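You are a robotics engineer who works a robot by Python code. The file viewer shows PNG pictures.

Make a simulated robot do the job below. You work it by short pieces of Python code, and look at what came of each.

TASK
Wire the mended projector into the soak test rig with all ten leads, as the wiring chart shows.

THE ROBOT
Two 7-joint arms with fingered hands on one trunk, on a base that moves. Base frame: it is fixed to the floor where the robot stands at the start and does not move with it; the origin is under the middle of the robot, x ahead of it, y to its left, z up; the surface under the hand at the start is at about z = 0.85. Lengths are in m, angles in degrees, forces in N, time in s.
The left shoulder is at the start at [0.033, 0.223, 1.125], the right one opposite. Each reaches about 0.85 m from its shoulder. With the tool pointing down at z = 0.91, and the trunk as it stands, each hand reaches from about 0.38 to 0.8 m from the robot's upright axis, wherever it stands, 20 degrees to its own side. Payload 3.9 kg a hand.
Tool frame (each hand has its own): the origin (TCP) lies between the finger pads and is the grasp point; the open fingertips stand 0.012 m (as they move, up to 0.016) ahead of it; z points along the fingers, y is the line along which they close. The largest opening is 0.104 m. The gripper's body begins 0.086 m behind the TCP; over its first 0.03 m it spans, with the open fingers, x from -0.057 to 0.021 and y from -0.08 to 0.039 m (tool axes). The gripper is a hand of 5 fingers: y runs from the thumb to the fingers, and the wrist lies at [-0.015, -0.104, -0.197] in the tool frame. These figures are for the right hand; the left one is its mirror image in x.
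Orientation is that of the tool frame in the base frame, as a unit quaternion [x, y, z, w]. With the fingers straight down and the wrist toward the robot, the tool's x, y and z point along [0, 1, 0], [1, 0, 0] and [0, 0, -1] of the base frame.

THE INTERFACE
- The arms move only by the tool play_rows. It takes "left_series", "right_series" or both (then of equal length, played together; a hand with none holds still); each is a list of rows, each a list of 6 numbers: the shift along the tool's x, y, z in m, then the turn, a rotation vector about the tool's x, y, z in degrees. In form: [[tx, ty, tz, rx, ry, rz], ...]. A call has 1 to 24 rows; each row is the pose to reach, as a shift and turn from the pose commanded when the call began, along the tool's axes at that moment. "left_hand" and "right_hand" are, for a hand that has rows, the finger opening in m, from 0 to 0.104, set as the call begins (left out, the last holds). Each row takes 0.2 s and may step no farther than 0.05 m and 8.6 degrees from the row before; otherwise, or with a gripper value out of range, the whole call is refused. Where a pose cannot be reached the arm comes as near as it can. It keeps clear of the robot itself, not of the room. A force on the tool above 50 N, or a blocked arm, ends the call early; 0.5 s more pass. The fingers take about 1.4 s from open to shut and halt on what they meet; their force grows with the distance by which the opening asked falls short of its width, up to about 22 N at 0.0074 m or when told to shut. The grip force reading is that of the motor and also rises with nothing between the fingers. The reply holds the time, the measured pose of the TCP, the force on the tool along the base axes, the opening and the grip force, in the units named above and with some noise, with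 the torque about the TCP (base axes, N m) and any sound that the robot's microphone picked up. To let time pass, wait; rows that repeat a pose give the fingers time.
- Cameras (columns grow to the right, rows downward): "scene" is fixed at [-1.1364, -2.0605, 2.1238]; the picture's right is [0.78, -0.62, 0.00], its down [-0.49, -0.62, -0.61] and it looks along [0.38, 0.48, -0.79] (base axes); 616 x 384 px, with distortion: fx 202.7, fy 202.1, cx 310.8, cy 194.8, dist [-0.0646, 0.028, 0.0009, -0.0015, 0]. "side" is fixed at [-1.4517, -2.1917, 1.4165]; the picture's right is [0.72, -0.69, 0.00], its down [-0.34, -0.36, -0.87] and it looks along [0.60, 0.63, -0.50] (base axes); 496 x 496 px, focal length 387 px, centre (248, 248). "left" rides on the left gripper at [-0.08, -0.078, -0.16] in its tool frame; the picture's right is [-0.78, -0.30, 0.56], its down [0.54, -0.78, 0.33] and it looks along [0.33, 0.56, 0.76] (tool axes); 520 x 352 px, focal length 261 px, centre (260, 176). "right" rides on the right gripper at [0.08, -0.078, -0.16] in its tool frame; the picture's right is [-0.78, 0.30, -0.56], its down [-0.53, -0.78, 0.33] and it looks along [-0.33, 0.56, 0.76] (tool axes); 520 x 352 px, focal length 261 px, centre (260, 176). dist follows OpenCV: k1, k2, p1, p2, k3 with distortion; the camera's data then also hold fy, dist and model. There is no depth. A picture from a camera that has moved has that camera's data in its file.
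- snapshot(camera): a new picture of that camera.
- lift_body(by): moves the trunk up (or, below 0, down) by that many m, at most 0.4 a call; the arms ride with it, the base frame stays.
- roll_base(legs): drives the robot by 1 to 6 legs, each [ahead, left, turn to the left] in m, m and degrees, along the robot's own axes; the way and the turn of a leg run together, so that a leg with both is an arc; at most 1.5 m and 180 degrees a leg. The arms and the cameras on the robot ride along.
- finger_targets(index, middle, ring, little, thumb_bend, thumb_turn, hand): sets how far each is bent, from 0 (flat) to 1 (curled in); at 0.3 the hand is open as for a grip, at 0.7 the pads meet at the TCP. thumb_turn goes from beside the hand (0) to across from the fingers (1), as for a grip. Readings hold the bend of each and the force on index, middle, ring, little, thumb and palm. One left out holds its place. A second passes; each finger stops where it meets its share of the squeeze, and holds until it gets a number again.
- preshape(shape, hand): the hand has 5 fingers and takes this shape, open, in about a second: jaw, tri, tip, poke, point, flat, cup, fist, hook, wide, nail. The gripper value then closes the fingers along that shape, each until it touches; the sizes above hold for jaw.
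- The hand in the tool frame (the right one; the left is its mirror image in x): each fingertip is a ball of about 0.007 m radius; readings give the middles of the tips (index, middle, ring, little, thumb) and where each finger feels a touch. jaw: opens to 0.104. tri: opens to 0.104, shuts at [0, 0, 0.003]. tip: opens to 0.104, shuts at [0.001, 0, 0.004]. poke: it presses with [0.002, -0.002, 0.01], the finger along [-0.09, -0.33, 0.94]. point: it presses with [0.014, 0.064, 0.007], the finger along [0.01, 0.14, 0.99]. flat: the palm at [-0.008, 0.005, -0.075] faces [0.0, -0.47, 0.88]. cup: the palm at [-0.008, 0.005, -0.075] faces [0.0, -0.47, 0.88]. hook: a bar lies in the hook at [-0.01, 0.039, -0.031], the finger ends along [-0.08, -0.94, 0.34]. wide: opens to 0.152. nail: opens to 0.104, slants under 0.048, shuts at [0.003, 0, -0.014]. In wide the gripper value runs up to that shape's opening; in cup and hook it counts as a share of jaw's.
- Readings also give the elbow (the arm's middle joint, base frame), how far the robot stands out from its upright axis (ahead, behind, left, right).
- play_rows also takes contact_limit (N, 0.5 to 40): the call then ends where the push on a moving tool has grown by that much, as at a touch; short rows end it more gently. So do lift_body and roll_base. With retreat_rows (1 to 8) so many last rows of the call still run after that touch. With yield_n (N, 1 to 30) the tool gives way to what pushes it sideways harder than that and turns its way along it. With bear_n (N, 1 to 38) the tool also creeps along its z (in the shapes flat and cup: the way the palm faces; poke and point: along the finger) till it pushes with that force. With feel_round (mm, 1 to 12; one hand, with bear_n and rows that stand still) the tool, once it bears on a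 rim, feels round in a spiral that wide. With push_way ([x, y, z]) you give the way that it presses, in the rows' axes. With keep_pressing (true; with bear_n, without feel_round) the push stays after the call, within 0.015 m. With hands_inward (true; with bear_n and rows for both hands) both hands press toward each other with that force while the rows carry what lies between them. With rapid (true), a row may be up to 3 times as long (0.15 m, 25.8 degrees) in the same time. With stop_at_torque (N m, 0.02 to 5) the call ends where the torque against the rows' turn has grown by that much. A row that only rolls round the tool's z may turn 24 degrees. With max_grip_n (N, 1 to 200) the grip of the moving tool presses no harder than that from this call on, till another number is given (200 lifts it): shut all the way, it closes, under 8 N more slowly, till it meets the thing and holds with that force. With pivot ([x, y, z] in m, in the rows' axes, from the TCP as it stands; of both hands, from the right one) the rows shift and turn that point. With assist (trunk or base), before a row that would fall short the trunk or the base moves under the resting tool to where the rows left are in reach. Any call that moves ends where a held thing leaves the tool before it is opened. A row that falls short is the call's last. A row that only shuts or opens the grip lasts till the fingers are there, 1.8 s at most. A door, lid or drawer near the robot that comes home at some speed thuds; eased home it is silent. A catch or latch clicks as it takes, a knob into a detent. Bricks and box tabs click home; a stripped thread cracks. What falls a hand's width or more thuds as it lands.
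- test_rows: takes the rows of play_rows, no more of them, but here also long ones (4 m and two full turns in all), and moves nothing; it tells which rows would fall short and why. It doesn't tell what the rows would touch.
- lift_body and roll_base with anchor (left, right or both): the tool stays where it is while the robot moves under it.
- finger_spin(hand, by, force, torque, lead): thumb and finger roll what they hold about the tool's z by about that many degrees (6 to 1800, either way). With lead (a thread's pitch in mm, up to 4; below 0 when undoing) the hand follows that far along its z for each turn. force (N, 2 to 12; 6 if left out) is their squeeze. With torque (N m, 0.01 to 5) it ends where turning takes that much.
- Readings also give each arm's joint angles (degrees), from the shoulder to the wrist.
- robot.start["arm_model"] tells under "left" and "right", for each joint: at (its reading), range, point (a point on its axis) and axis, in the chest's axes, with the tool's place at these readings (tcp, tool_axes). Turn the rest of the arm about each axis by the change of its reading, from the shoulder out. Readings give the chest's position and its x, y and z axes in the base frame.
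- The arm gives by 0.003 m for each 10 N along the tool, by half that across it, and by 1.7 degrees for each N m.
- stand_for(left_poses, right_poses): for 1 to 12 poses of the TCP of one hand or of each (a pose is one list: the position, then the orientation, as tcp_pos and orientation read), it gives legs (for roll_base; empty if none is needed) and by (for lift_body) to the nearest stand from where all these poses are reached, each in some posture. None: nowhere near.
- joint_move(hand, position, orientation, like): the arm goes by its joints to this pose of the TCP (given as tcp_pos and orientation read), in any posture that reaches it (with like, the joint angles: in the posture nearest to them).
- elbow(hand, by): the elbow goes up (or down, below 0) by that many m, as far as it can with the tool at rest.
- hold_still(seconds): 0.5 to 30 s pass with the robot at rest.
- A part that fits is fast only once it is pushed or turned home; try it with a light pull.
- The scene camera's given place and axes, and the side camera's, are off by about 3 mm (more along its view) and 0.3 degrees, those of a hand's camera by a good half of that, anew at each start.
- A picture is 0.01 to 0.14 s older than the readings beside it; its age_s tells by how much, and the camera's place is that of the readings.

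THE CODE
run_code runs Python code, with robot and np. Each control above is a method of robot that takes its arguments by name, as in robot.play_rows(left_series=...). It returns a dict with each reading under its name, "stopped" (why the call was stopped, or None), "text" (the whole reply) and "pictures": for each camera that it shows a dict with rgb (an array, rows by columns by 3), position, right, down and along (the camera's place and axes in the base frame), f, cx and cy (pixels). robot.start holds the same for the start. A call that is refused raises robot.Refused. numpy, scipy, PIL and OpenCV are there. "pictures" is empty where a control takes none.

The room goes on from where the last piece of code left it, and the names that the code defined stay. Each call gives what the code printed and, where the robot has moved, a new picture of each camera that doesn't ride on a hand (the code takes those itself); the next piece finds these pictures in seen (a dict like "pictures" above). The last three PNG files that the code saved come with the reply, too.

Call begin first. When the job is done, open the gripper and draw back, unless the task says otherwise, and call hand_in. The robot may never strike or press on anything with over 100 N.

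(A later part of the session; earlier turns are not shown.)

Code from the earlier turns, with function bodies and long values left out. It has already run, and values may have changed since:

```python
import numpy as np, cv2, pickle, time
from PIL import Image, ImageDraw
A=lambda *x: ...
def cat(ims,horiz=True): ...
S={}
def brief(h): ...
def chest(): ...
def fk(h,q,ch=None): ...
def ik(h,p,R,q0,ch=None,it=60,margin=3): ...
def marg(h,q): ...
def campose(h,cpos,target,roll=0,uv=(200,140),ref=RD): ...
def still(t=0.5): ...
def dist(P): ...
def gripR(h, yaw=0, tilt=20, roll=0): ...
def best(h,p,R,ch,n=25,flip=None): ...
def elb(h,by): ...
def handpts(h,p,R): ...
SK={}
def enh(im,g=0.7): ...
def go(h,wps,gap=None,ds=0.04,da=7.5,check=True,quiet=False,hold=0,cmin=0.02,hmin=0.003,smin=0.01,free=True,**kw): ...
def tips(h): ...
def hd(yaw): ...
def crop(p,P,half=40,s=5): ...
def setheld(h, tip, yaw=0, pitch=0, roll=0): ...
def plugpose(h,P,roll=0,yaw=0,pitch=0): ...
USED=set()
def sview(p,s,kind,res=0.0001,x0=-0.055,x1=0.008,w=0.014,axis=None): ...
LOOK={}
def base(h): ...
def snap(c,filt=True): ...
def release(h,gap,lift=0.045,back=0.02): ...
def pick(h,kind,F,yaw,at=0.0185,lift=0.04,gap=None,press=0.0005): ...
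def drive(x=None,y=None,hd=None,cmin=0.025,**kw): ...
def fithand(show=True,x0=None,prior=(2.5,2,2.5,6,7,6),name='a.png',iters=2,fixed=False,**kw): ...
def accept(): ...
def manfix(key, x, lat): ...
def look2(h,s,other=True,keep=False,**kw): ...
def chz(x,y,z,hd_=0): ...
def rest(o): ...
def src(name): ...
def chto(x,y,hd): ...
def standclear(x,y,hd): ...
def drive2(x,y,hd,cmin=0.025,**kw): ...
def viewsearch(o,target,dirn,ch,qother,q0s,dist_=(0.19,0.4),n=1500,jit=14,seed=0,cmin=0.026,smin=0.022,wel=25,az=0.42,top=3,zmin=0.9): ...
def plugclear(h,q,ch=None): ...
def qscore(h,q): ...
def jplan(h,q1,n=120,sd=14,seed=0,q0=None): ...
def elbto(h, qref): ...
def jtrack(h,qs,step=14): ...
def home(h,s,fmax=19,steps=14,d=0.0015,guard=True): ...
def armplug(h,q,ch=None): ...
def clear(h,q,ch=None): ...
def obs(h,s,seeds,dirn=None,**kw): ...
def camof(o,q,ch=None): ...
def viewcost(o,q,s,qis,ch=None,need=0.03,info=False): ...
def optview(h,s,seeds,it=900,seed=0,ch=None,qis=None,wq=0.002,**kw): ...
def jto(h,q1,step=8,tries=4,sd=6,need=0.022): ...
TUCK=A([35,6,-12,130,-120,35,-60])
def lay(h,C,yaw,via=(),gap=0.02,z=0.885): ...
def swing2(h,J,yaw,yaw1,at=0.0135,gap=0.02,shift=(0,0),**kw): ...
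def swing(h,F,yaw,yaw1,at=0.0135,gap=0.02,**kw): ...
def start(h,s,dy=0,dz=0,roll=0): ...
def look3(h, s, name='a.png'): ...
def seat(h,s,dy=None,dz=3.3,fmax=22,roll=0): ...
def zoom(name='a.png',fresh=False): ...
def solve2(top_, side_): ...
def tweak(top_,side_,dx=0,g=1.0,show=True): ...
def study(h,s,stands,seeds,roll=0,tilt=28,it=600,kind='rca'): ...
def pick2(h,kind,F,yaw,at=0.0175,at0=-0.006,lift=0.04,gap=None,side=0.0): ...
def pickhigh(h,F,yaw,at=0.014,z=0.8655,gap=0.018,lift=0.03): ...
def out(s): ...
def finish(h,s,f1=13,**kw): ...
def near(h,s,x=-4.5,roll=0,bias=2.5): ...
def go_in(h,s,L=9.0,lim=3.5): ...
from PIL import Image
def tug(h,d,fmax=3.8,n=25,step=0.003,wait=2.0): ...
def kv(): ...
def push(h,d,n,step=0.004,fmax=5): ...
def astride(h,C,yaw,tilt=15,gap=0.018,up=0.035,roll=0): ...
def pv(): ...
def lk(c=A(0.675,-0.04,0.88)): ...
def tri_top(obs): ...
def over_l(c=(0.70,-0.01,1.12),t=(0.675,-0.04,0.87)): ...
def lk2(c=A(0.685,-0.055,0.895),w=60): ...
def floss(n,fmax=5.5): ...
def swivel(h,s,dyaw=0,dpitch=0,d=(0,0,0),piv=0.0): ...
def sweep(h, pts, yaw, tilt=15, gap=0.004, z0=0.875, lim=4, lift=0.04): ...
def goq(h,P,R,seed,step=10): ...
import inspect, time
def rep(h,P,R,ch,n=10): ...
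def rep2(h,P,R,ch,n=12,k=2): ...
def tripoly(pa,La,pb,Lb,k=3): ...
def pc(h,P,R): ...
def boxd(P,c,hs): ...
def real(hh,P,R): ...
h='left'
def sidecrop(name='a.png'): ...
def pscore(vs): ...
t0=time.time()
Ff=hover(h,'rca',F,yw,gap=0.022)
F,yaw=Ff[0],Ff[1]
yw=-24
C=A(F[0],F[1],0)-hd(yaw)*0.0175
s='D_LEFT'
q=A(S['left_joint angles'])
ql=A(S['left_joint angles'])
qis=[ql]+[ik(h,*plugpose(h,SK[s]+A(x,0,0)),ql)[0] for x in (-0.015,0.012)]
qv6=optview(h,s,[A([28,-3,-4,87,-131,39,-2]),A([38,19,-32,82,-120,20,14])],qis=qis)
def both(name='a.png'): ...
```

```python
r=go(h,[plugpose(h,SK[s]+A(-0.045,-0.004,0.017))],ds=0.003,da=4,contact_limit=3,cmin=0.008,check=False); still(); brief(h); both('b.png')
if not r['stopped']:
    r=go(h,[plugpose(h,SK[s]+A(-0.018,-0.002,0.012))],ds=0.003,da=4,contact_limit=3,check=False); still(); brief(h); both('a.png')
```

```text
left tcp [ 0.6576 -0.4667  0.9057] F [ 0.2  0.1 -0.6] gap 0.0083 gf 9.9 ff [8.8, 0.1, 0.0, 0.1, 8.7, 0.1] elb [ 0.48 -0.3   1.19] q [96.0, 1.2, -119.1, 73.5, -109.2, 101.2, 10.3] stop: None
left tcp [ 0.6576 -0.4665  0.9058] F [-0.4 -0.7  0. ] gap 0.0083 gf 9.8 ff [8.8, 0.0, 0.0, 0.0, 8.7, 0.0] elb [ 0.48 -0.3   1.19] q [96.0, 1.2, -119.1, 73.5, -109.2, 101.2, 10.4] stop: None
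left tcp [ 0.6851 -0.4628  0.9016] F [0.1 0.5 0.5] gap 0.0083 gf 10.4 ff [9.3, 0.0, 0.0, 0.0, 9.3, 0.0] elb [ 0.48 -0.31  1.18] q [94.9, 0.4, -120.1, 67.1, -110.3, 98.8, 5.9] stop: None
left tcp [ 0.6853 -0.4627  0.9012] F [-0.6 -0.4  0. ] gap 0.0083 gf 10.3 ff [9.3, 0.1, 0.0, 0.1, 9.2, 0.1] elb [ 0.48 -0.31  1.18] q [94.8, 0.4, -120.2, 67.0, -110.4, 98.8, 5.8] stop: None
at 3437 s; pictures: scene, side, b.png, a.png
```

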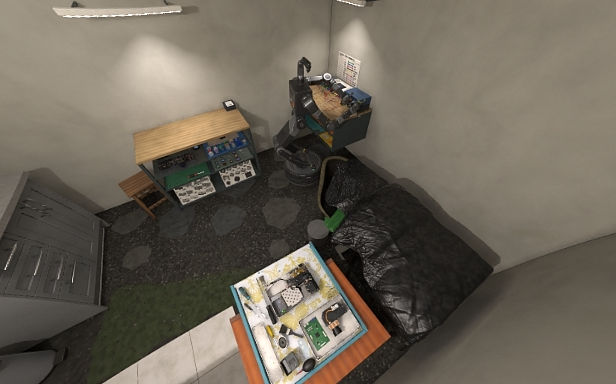

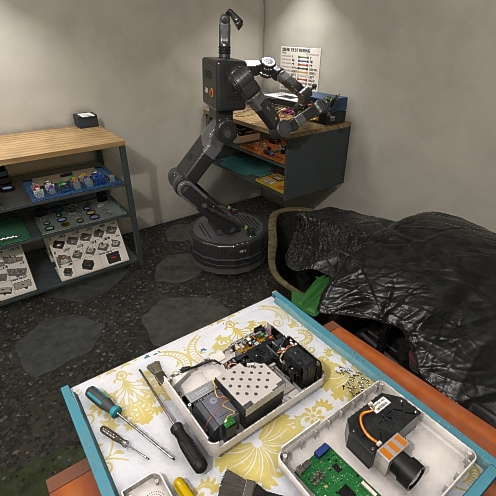

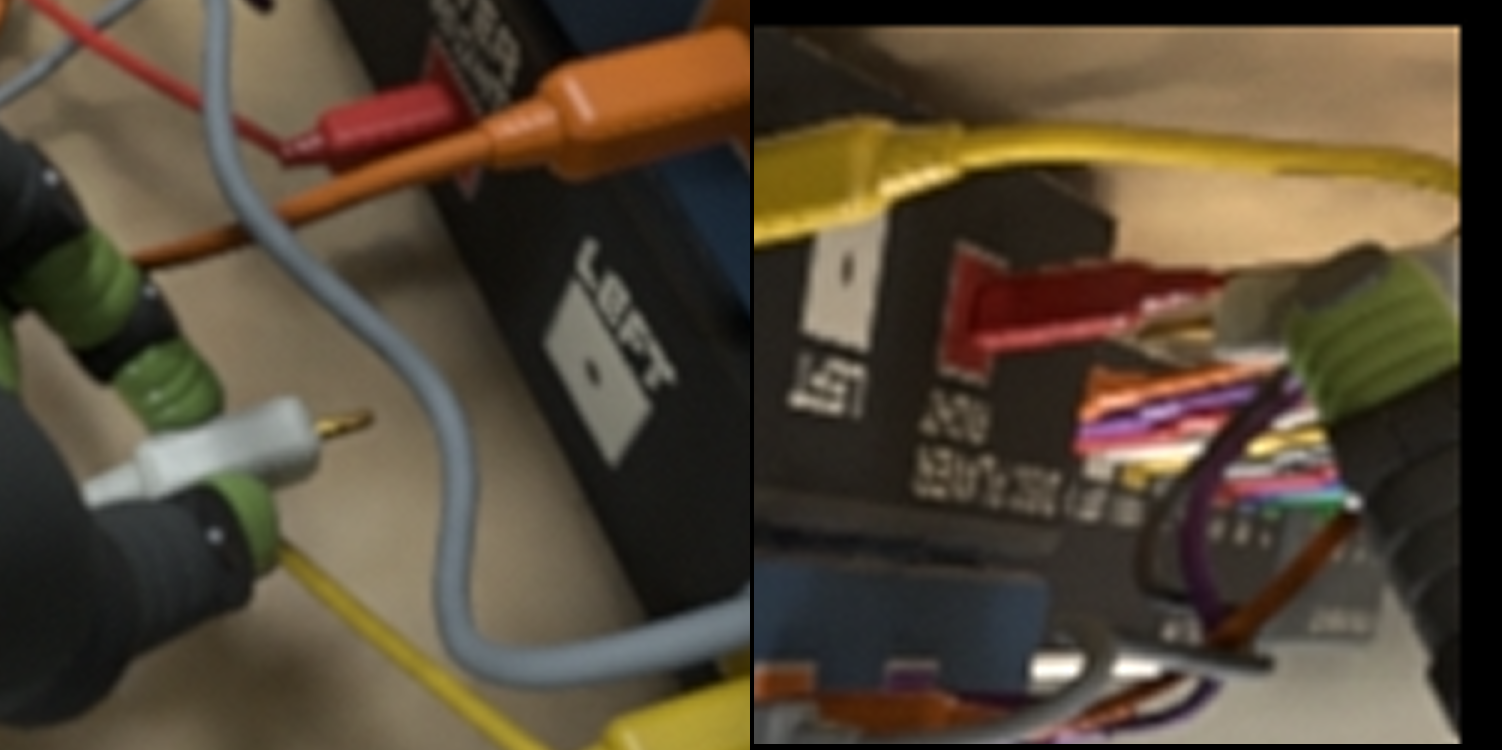

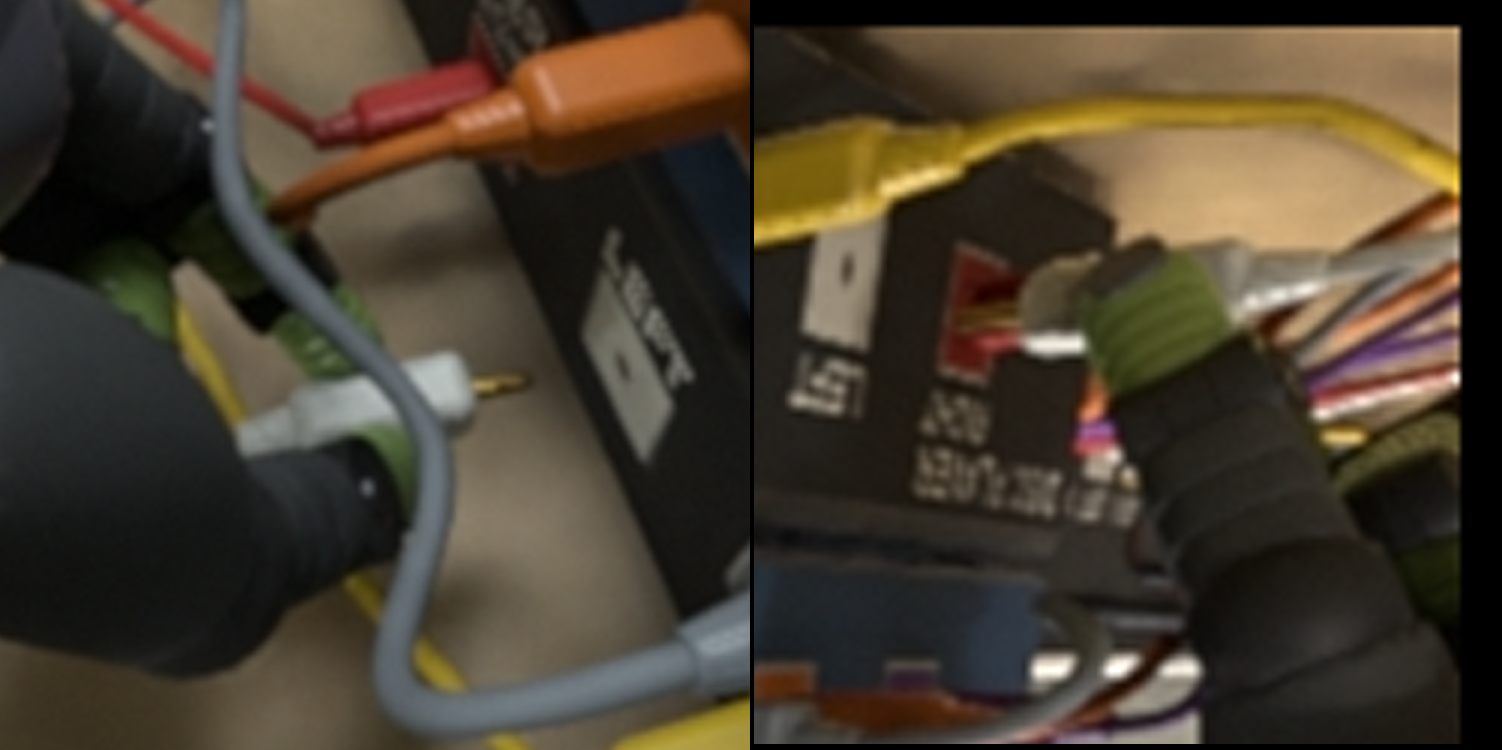

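```python
r=go(h,[plugpose(h,SK[s]+A(-0.013,0,0.0))],ds=0.003,da=4,contact_limit=3,check=False); still(); brief(h)
look2(h,s,prior=(2.5,2,2.5,3,10,8)); both('b.png')
```

```text
left tcp [ 0.6907 -0.4603  0.8882] F [-0.5  0.  -0.5] gap 0.0083 gf 9.6 ff [9.3, 0.1, 0.1, 0.0, 9.3, 0.0] elb [ 0.48 -0.31  1.17] q [93.3, 0.0, -120.6, 64.5, -110.8, 97.4, 5.1] stop: None
left tcp [ 0.6907 -0.4603  0.8884] F [-0.1  0.2  0.2] gap 0.0083 gf 9.3 ff [9.3, 0.1, 0.0, 0.0, 9.2, 0.1] elb [ 0.48 -0.31  1.17] q [93.3, 0.0, -120.6, 64.5, -110.8, 97.4, 5.2] stop: None
  fix left [-0.2  0.4  0.1] ['LEFT']
  no fix right
  fit [-0.3  0.4 -0.7  0.  -0.  -2.9] tip [-13.2  -0.2  -0.8] yaw -2.7 pitch -0.1 roll -0.1
at 3440 s; pictures: scene, side, a.png, b.png
```

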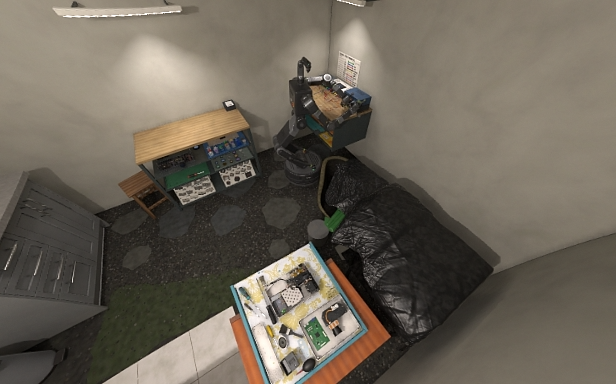

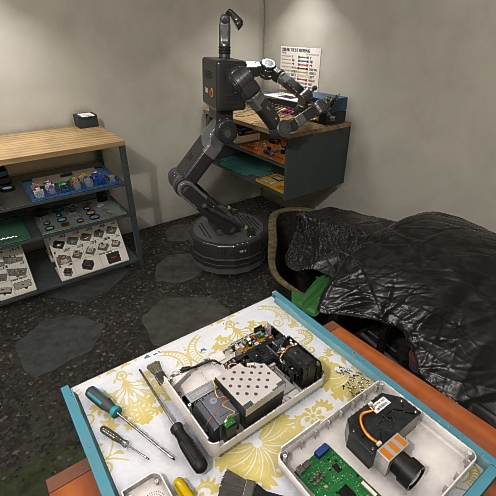

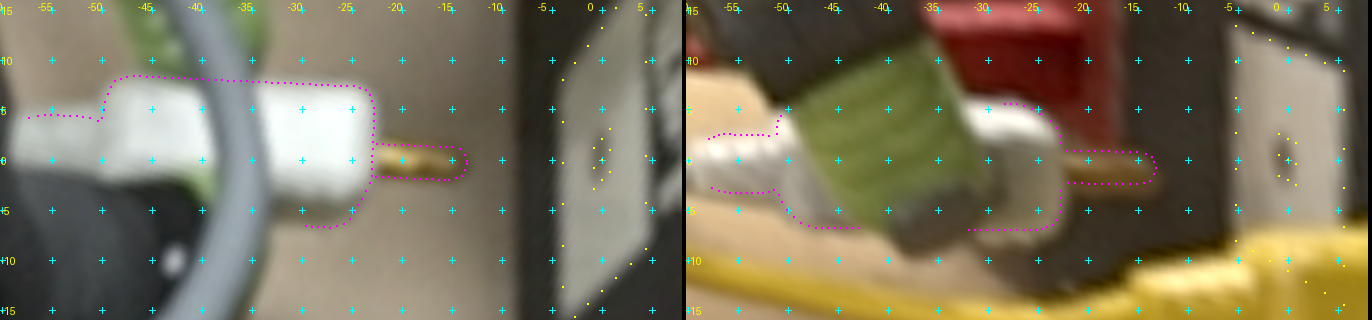

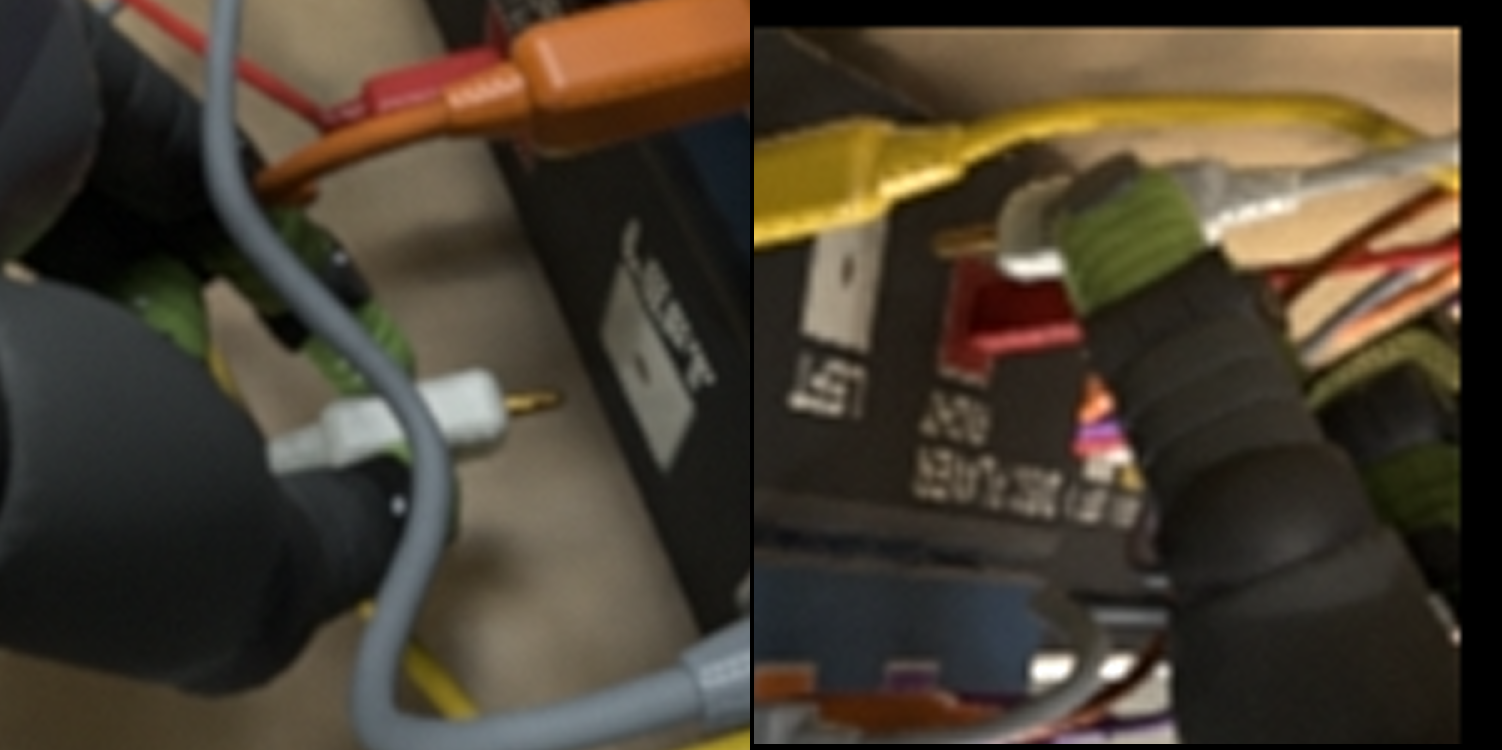

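```python
manfix('a',-0.5,0.1); fithand(prior=(2.5,2,2.5,3,10,8),name='b.png'); near(h,s,x=-5); brief(h)
```

```text
fit [-0.   0.5 -0.8  0.1  0.  -3.1] tip [-12.9  -0.2  -0.9] yaw -2.8 pitch -0.1 roll -0.0
  in grip [29.9 -2.2 -6.3] off [-0.1  0.4  0. ]
  fit [-0.5  0.1  0.4 -0.2 -0.2 -0.1] tip [-5.5 -0.2  0.2] yaw 2.4 pitch -0.3 roll -0.3
left tcp [ 0.6983 -0.4645  0.89  ] F [-0.7  0.9 -0.5] gap 0.0084 gf 9.8 ff [9.6, 0.1, 0.1, 0.0, 9.7, 0.0] elb [ 0.47 -0.33  1.16] q [90.3, -2.7, -117.8, 55.8, -111.5, 100.1, 3.5] stop: None
at 3441 s; pictures: scene, side, b.png, a.png
```

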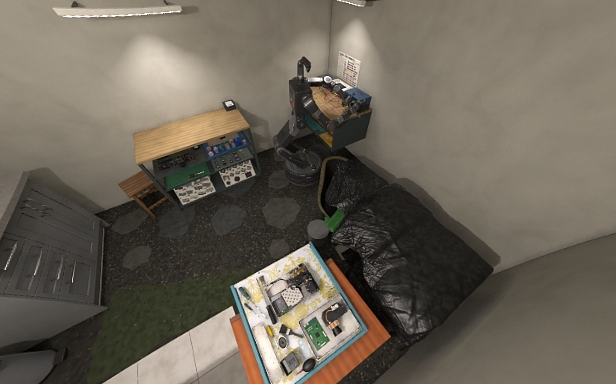

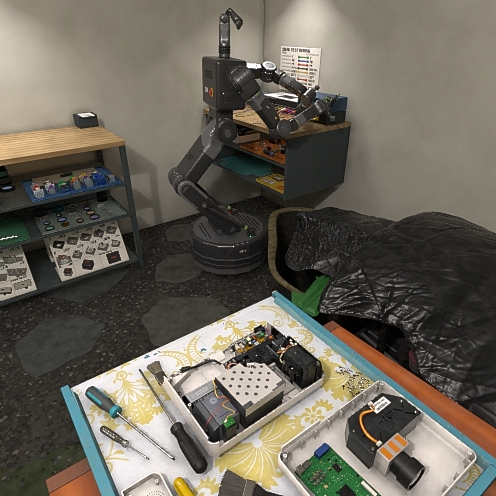

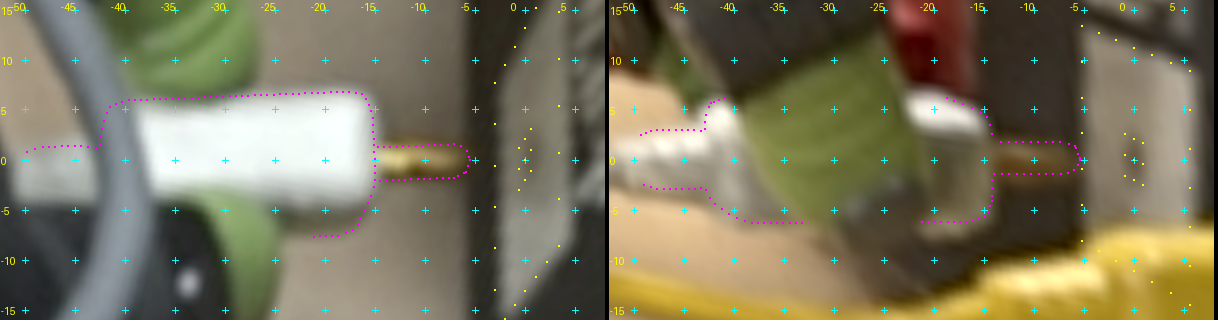

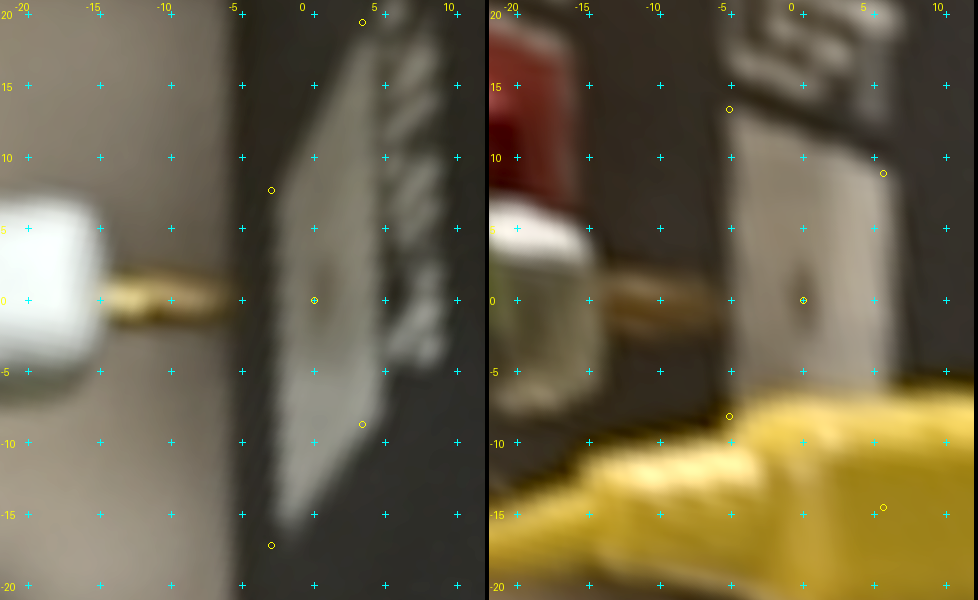

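```python
accept(); tweak(-0.4,-0.3,show=False); go_in(h,s,lim=4.5)
```

```text
in grip [29.4 -2.1 -6. ] off [ 0.   0.2 -0. ]
move 0.29 0.24
0 read [ 0.1 -0.3 -1.3] F [-0.6  0.1 -0.3] gf 9.8
1 read [ 2.3 -0.3 -0.5] F [-3.1  0.9 -0.6] gf 21.8
2 read [ 2.5 -0.9 -0.2] F [-4.3  1.1 -1.5] gf 22.0
3 read [ 3.1 -0.  -1.1] F [-5.6  0.4 -0.1] gf 22.2
at 3447 s; pictures: scene, side, a.png
```

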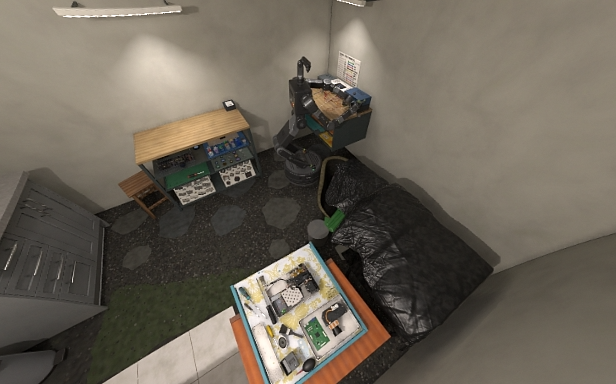

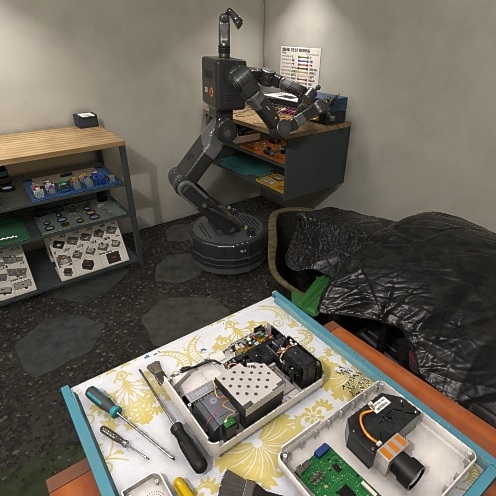

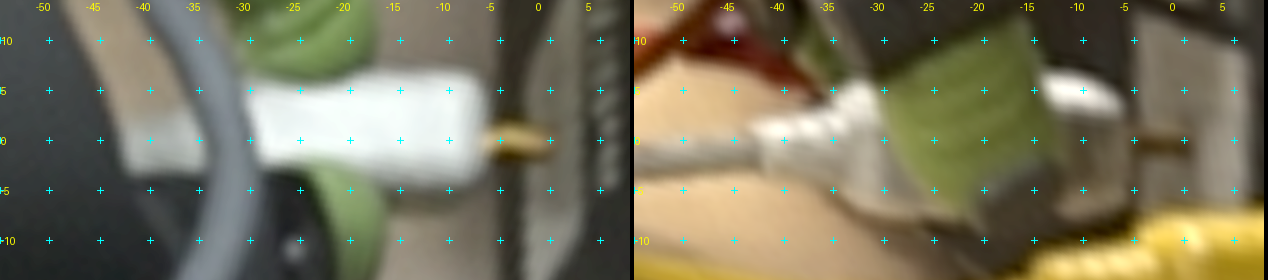

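```python
print(home(h,s,fmax=13,steps=8,guard=False)); look3(h,s)
```

```text
0 read [ 4.5 -1.  -0.2] F [-6.3  2.5  0.6] gf 22.3
1 read [ 5.6  1.3 -0.3] F [-8.8  1.8  0.4] gf 22.4
2 read [ 6.7 -0.4 -1.2] F [-9.9  1.6 -0.1] gf 22.1
3 read [ 6.9 -0.2 -1.9] F [-10.7   3.3   0.5] gf 22.3
4 read [ 7.4 -0.1 -1.8] F [-12.2   2.6   0.9] gf 22.2
  >> heard: snap
5 read [10.  -0.5 -0.3] F [-10.    2.7   0.1] gf 22.0
6 read [11.3 -0.3  0.5] F [-12.    2.5   0.6] gf 21.9
True
at 3452 s; pictures: scene, side, a.png
```

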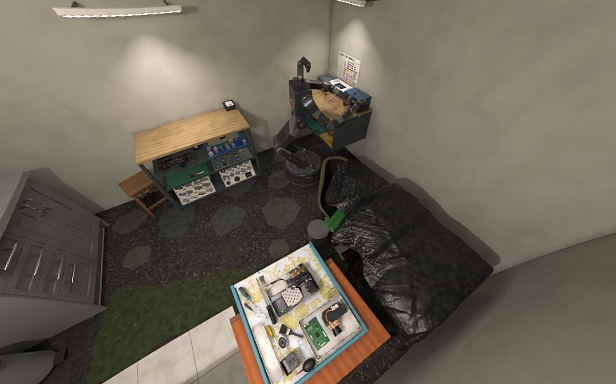

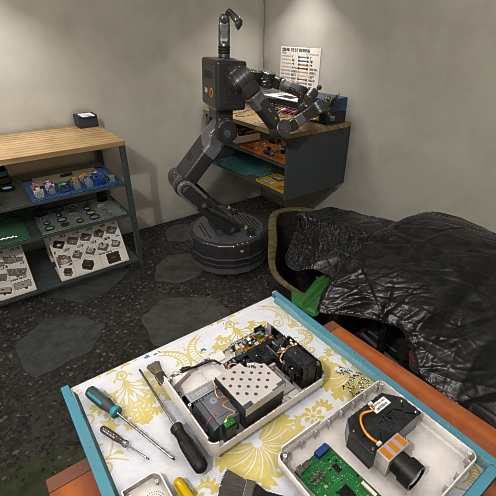

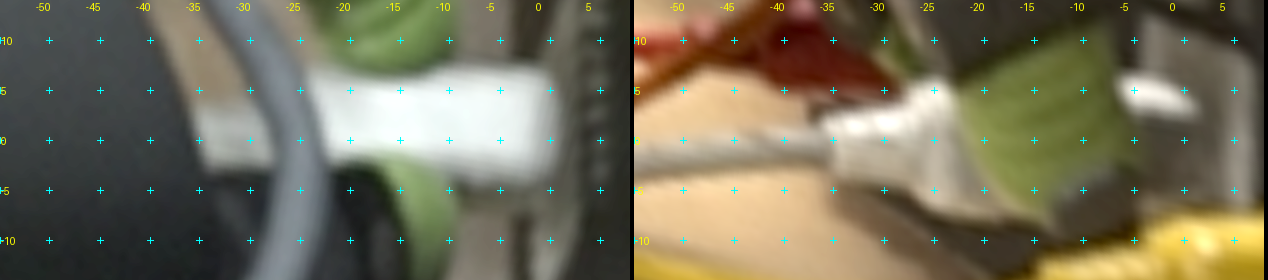

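```python
print(out(s)); USED.add(s); release(h,0.019,lift=0.016,back=0.015); P,R=base(h)
r=go(h,[(A(0.66,P[1]-0.002,0.909),R),(A(0.605,P[1]-0.002,0.915),R)],ds=0.004,contact_limit=3,check=False); still(); brief(h); print(len(USED))
both('b.png'); look3(h,s)
```

```text
{'lift': 0.024, 'back': 0.06}
eased [-0.3  0.1 -1.1]
left tcp [ 0.712  -0.4628  0.8904] F [-2.5  1.  -0.3] gap 0.0171 gf 3.8 ff [2.8, 0.0, 0.1, 0.1, 3.0, 0.1] elb [ 0.47 -0.32  1.12] q [82.5, -1.3, -101.4, 50.9, -129.5, 105.8, -4.1] stop: None
left tcp [ 0.6993 -0.4634  0.9043] F [ 1.1  0.4 -0.6] gap 0.0138 gf 0.5 ff [0.1, 0.1, 0.1, 0.0, 0.0, 0.0] elb [ 0.47 -0.3   1.13] q [84.0, 0.6, -100.6, 57.1, -128.3, 109.5, -1.7] stop: None
  >> stopped in row 3 (left hand): the held thing left the tool; the commanded pose is now the measured one
left tcp [ 0.6936 -0.4621  0.9069] F [-0.3  0.6 -0.5] gap 0.0179 gf 0.2 ff [0.1, 0.0, 0.0, 0.0, 0.0, 0.1] elb [ 0.48 -0.31  1.13] q [83.9, 1.0, -100.4, 58.5, -128.1, 110.3, -0.9] stop: stopped in row 3 (left hand): the held thing left the tool; the commanded pose is now the measured one
left tcp [ 0.6934 -0.4622  0.907 ] F [ 0.7  0.3 -0.1] gap 0.018 gf 0.2 ff [0.1, 0.0, 0.0, 0.0, 0.0, 0.0] elb [ 0.48 -0.31  1.13] q [84.0, 1.0, -100.4, 58.6, -128.1, 110.3, -0.9] stop: None
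20
at 3460 s; pictures: scene, side, b.png, a.png
```

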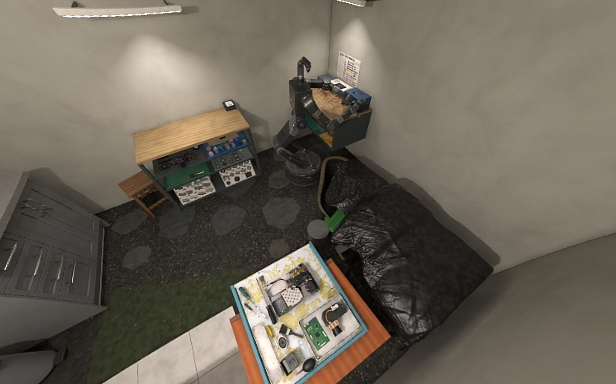

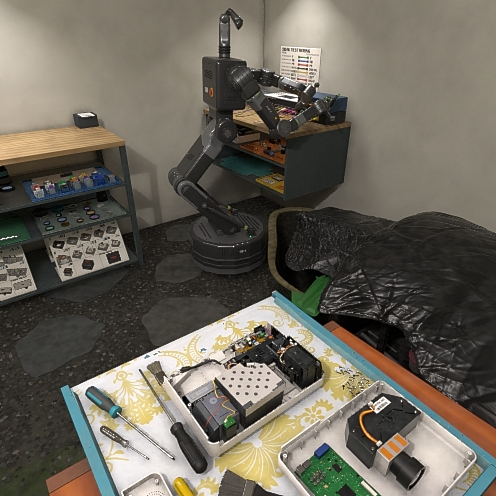

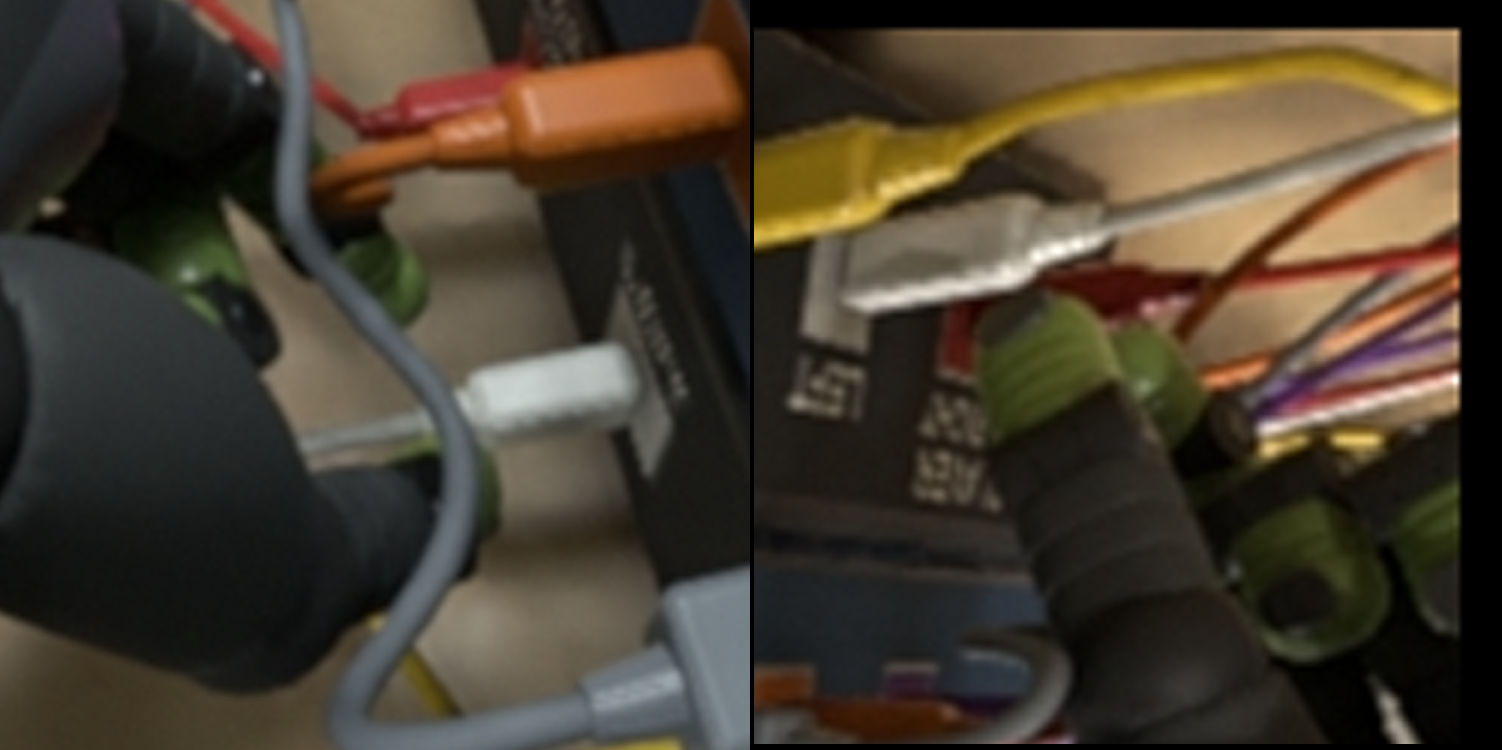

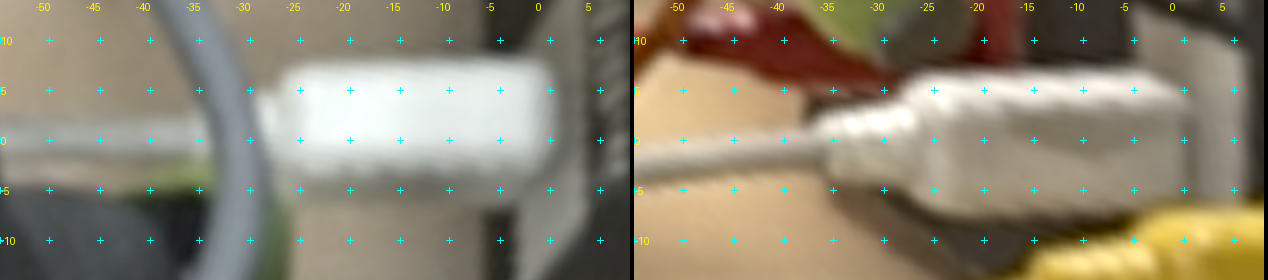

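```python
elb(h,0.05); P,R=base(h)
r=go(h,[(A(0.655,P[1]-0.002,0.911),R),(A(0.60,P[1]-0.002,0.917),gripR(h,-8,35)),(A(0.57,P[1],0.96),gripR(h,-20,35))],ds=0.005,contact_limit=3,check=False); still(); brief(h)
both('b.png'); Image.fromarray(snap('left')['rgb']).resize((1300,880),Image.BICUBIC).save('a.png')
```

```text
left tcp [ 0.6933 -0.4632  0.9061] F [ 0.2 -0.4  0.4] gap 0.018 gf 0.0 ff [0.1, 0.1, 0.1, 0.0, 0.0, 0.0] elb [ 0.47 -0.32  1.17] q [93.3, -2.2, -118.6, 58.8, -108.8, 101.1, 4.5] stop: None
left tcp [ 0.5697 -0.4625  0.9593] F [1.  0.3 0.3] gap 0.018 gf 0.1 ff [0.0, 0.0, 0.1, 0.1, 0.0, 0.0] elb [ 0.48 -0.25  1.24] q [105.5, 10.2, -115.2, 108.6, -113.1, 104.5, 13.9] stop: None
left tcp [ 0.5698 -0.4624  0.9593] F [-0.1  0.8  0.7] gap 0.018 gf 0.0 ff [0.0, 0.1, 0.1, 0.1, 0.0, 0.0] elb [ 0.48 -0.25  1.24] q [105.6, 10.2, -115.2, 108.6, -113.1, 104.5, 13.9] stop: None
at 3469 s; pictures: scene, side, b.png, a.png
```

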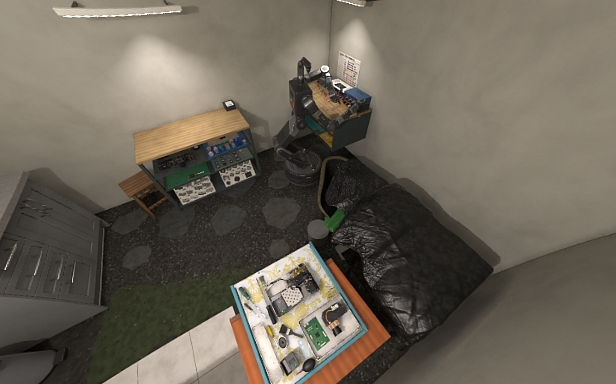

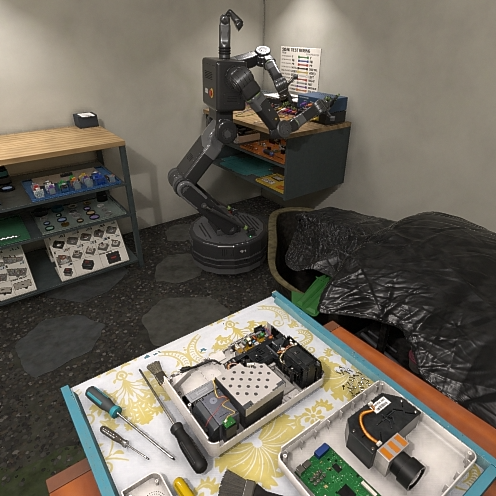

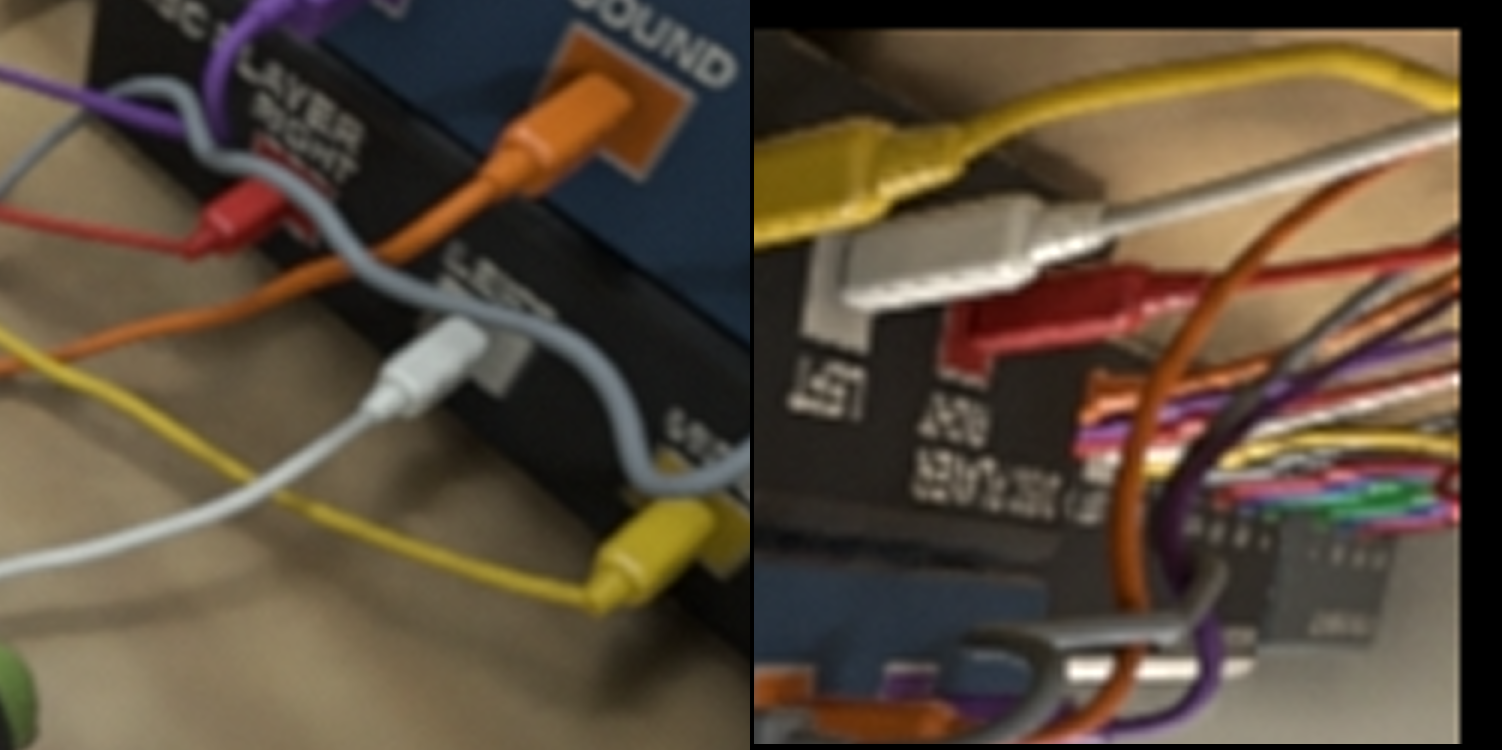

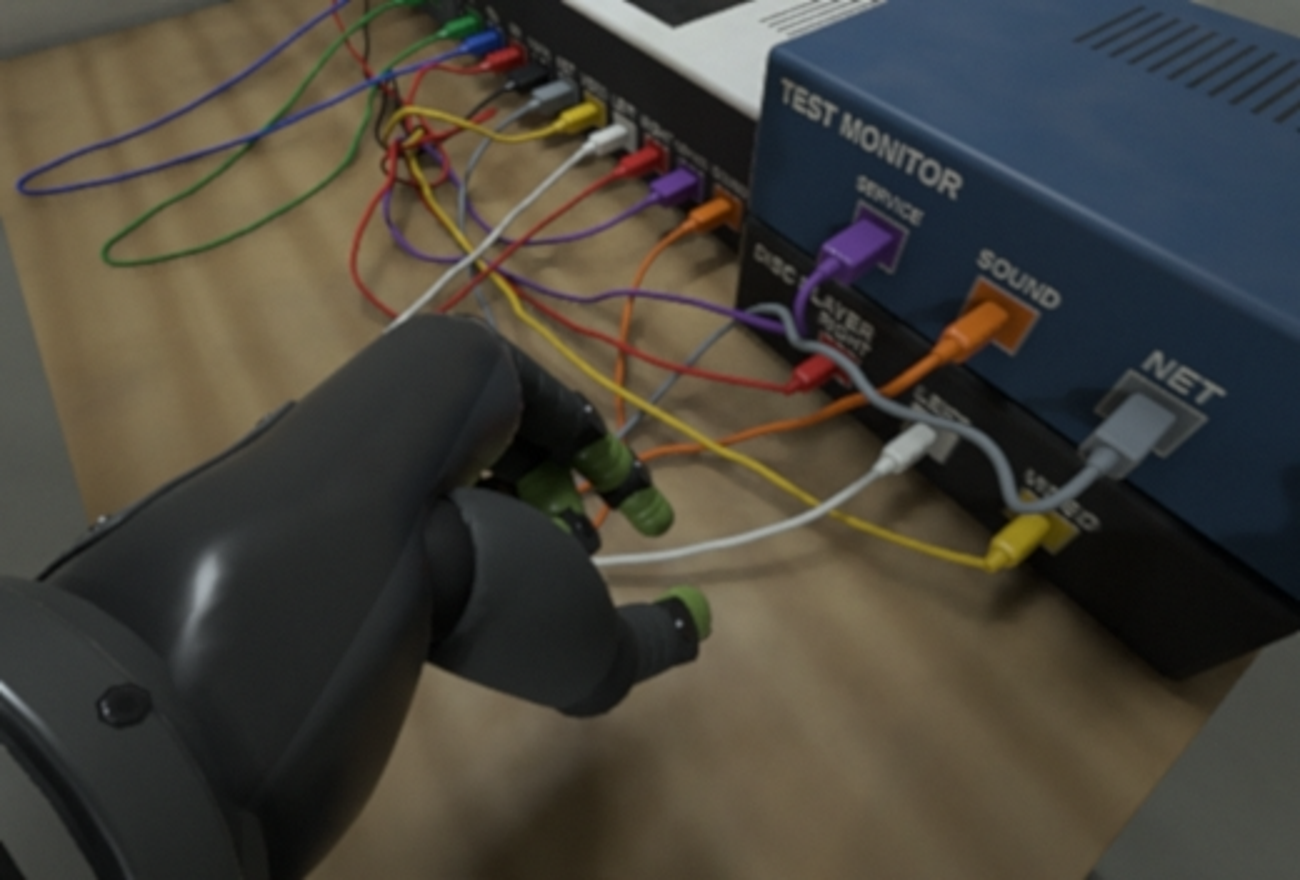

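```python
def findview(o,cpos,tg,uvs=((90,70),(160,60),(430,70),(430,200)),rolls=range(-180,180,30),n=5,need=0.025):
    q0=A(S[o+'_joint angles']); ch=chest(); out_=[]
    for uv in uvs:
        if o=='left': uv=(520-uv[0],uv[1]) if False else uv
        for ro in rolls:
            P,R=campose(o,A(cpos),A(tg),roll=ro,uv=uv); P_,r_=handpts(o,P,R)
            if min((dist(P_)-r_).min(),(P_[:,2]-r_).min()-0.90)<need: continue
            cand=[ik(o,P,R,q0,ch)]; cand=[q for q,e in cand if e<1e-3 and q[5]>8]+best(o,P,R,ch,n,1)
            for q in cand:
                if marg(o,q)<6 or q[5]<12: continue
                sc=qscore(o,q)
                if sc>need: out_.append((np.abs(q-q0).sum()/100-min(sc,0.05)*30,q,uv,ro,sc))
    out_.sort(key=lambda c:c[0])
    for c in out_[:3]: print('   ',c[1].round(),c[2],c[3],round(c[4],3))
    return out_[0][1] if out_ else None
go('left',(A(0.53,-0.25,1.02),gripR('left',-45,30)),quiet=True); brief('left')
t0=time.time(); qa=findview('right',(0.728,-0.64,1.06),(0.72,-0.47,0.92),uvs=((110,80),(420,80),(430,200))); print(time.time()-t0)
```

```text
NOT MOVED: left hand would fall short: row 6 (row 6: joint 4 at its end (1 is at the shoulder); short by 0.039 m and 4.0 degrees; the last pose is in reach with the trunk moved by -0.15 m; with assist the robot looks for a place from which the rows are in reach)
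Traceback (most recent call last):
  File "code469", line 16, in <module>
    go('left',(A(0.53,-0.25,1.02),gripR('left',-45,30)),quiet=True); brief('left')
    ~~^^^^^^^^^^^^^^^^^^^^^^^^^^^^^^^^^^^^^^^^^^^^^^^^^^^^^^^^^^^^^
RuntimeError: unreachable
at 3469 s; pictures: scene, side
```

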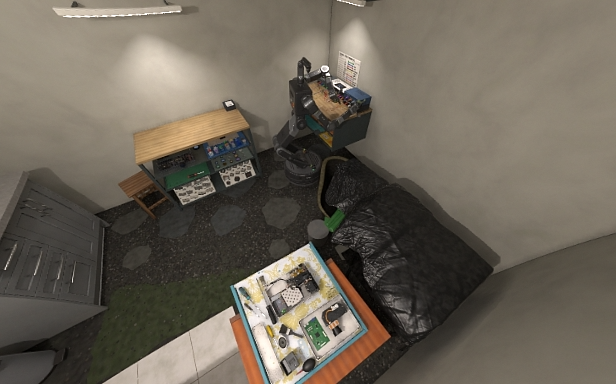

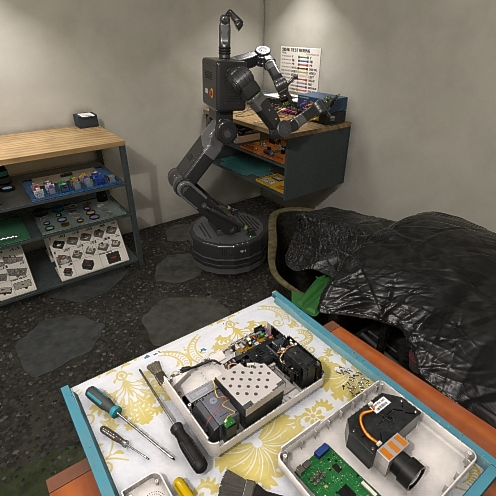

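```python
go('left',(A(0.60,-0.30,1.02),gripR('left',-25,30)),quiet=True); jto('left',A(TUCK),step=10)
t0=time.time(); qa=findview('right',(0.728,-0.62,1.07),(0.72,-0.47,0.92),uvs=((110,80),(420,80),(430,200))); print(time.time()-t0)
```

```text
via [  79.   24.  -68.  128. -119.   65.  -34.] score 0.019 cap 0.006
NOT MOVED: clearance arm 0.008 hand 0.332 self 0.276 [  36.    9.  -14.  130. -121.   33.  -57.]
Traceback (most recent call last):
  File "code470", line 1, in <module>
    go('left',(A(0.60,-0.30,1.02),gripR('left',-25,30)),quiet=True); jto('left',A(TUCK),step=10)
                                                                     ~~~^^^^^^^^^^^^^^^^^^^^^^^^
RuntimeError: clearance
at 3490 s; pictures: scene, side
```

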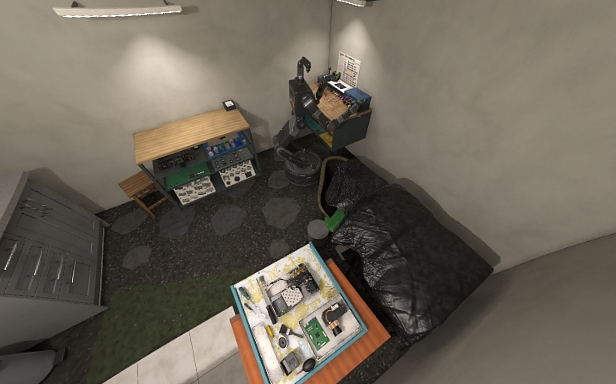

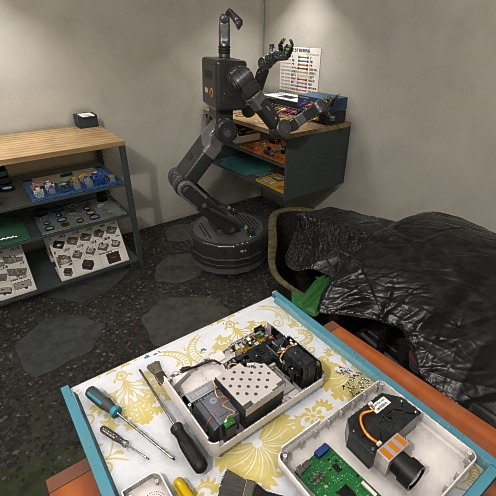

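```python
brief('left'); print(clear('left',A(S['left_joint angles'])))
t0=time.time(); qa=findview('right',(0.728,-0.62,1.07),(0.72,-0.47,0.92),uvs=((110,80),(420,80),(430,200))); print(time.time()-t0)
```

```text
left tcp [ 0.4315 -0.5374  1.3387] F [ 0.3 -0.3  0.1] gap 0.018 gf 0.2 ff [0.1, 0.0, 0.0, 0.0, 0.1, 0.1] elb [ 0.39 -0.22  0.95] q [42.1, 8.6, -20.9, 130.2, -119.5, 40.8, -55.7] stop: None
0.027349605336297433
    [ 80.  -6. -44.  29. -81. 101. -33.] (110, 80) 150 0.038
    [ 75.   3. -51.  42. -81. 103. -60.] (110, 80) 120 0.038
    [ 84.  -2. -66.  29. -59.  95. -35.] (110, 80) 150 0.038
1.9662206172943115
at 3490 s; pictures: none, as the robot has not moved
```

```python
jto('right',qa,step=9); still(); p=snap('right'); print(p['position'])
def plugviews(p,names,kind='top',x0=-0.042,w=0.016):
    ims=[]
    for s_ in names:
        im=enh(sview(p,s_,kind,x0=x0,w=w),0.75); ImageDraw.Draw(im).text((5,im.size[1]-14),s_,fill=(255,255,255)); ims.append(im)
    return cat(ims)
cat([plugviews(p,['T_SERVICE','T_SOUND','T_NET']),plugviews(p,['D_RIGHT','D_LEFT','D_VIDEO'])],horiz=False).save('a.png')
Image.fromarray(p['rgb']).resize((1300,880),Image.BICUBIC).save('b.png')
```

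```text
via [ 86.  -1. -16.  66. -64.  45. -26.] score 0.040 cap 0.034
  via [  80.   18.  -29.   72. -127.   80.  -42.] score 0.035 cap 0.034
  via [107.  14. -40.  40. -82.  53.   2.] score 0.039 cap 0.034
  via [ 85. -10.   1.  48. -83.  67. -26.] score 0.040 cap 0.034
right tcp [ 0.649  -0.4417  1.038 ] F [0.  0.  0.6] gap 0.0188 gf 0.1 ff [0.0, 0.1, 0.0, 0.1, 0.0, 0.0] elb [ 0.38 -0.68  1.12] q [80.2, -4.3, -49.7, 30.9, -76.0, 99.2, -32.0] stop: None
[ 0.7286 -0.619   1.0692]
at 3510 s; pictures: scene, side, a.png, b.png
```

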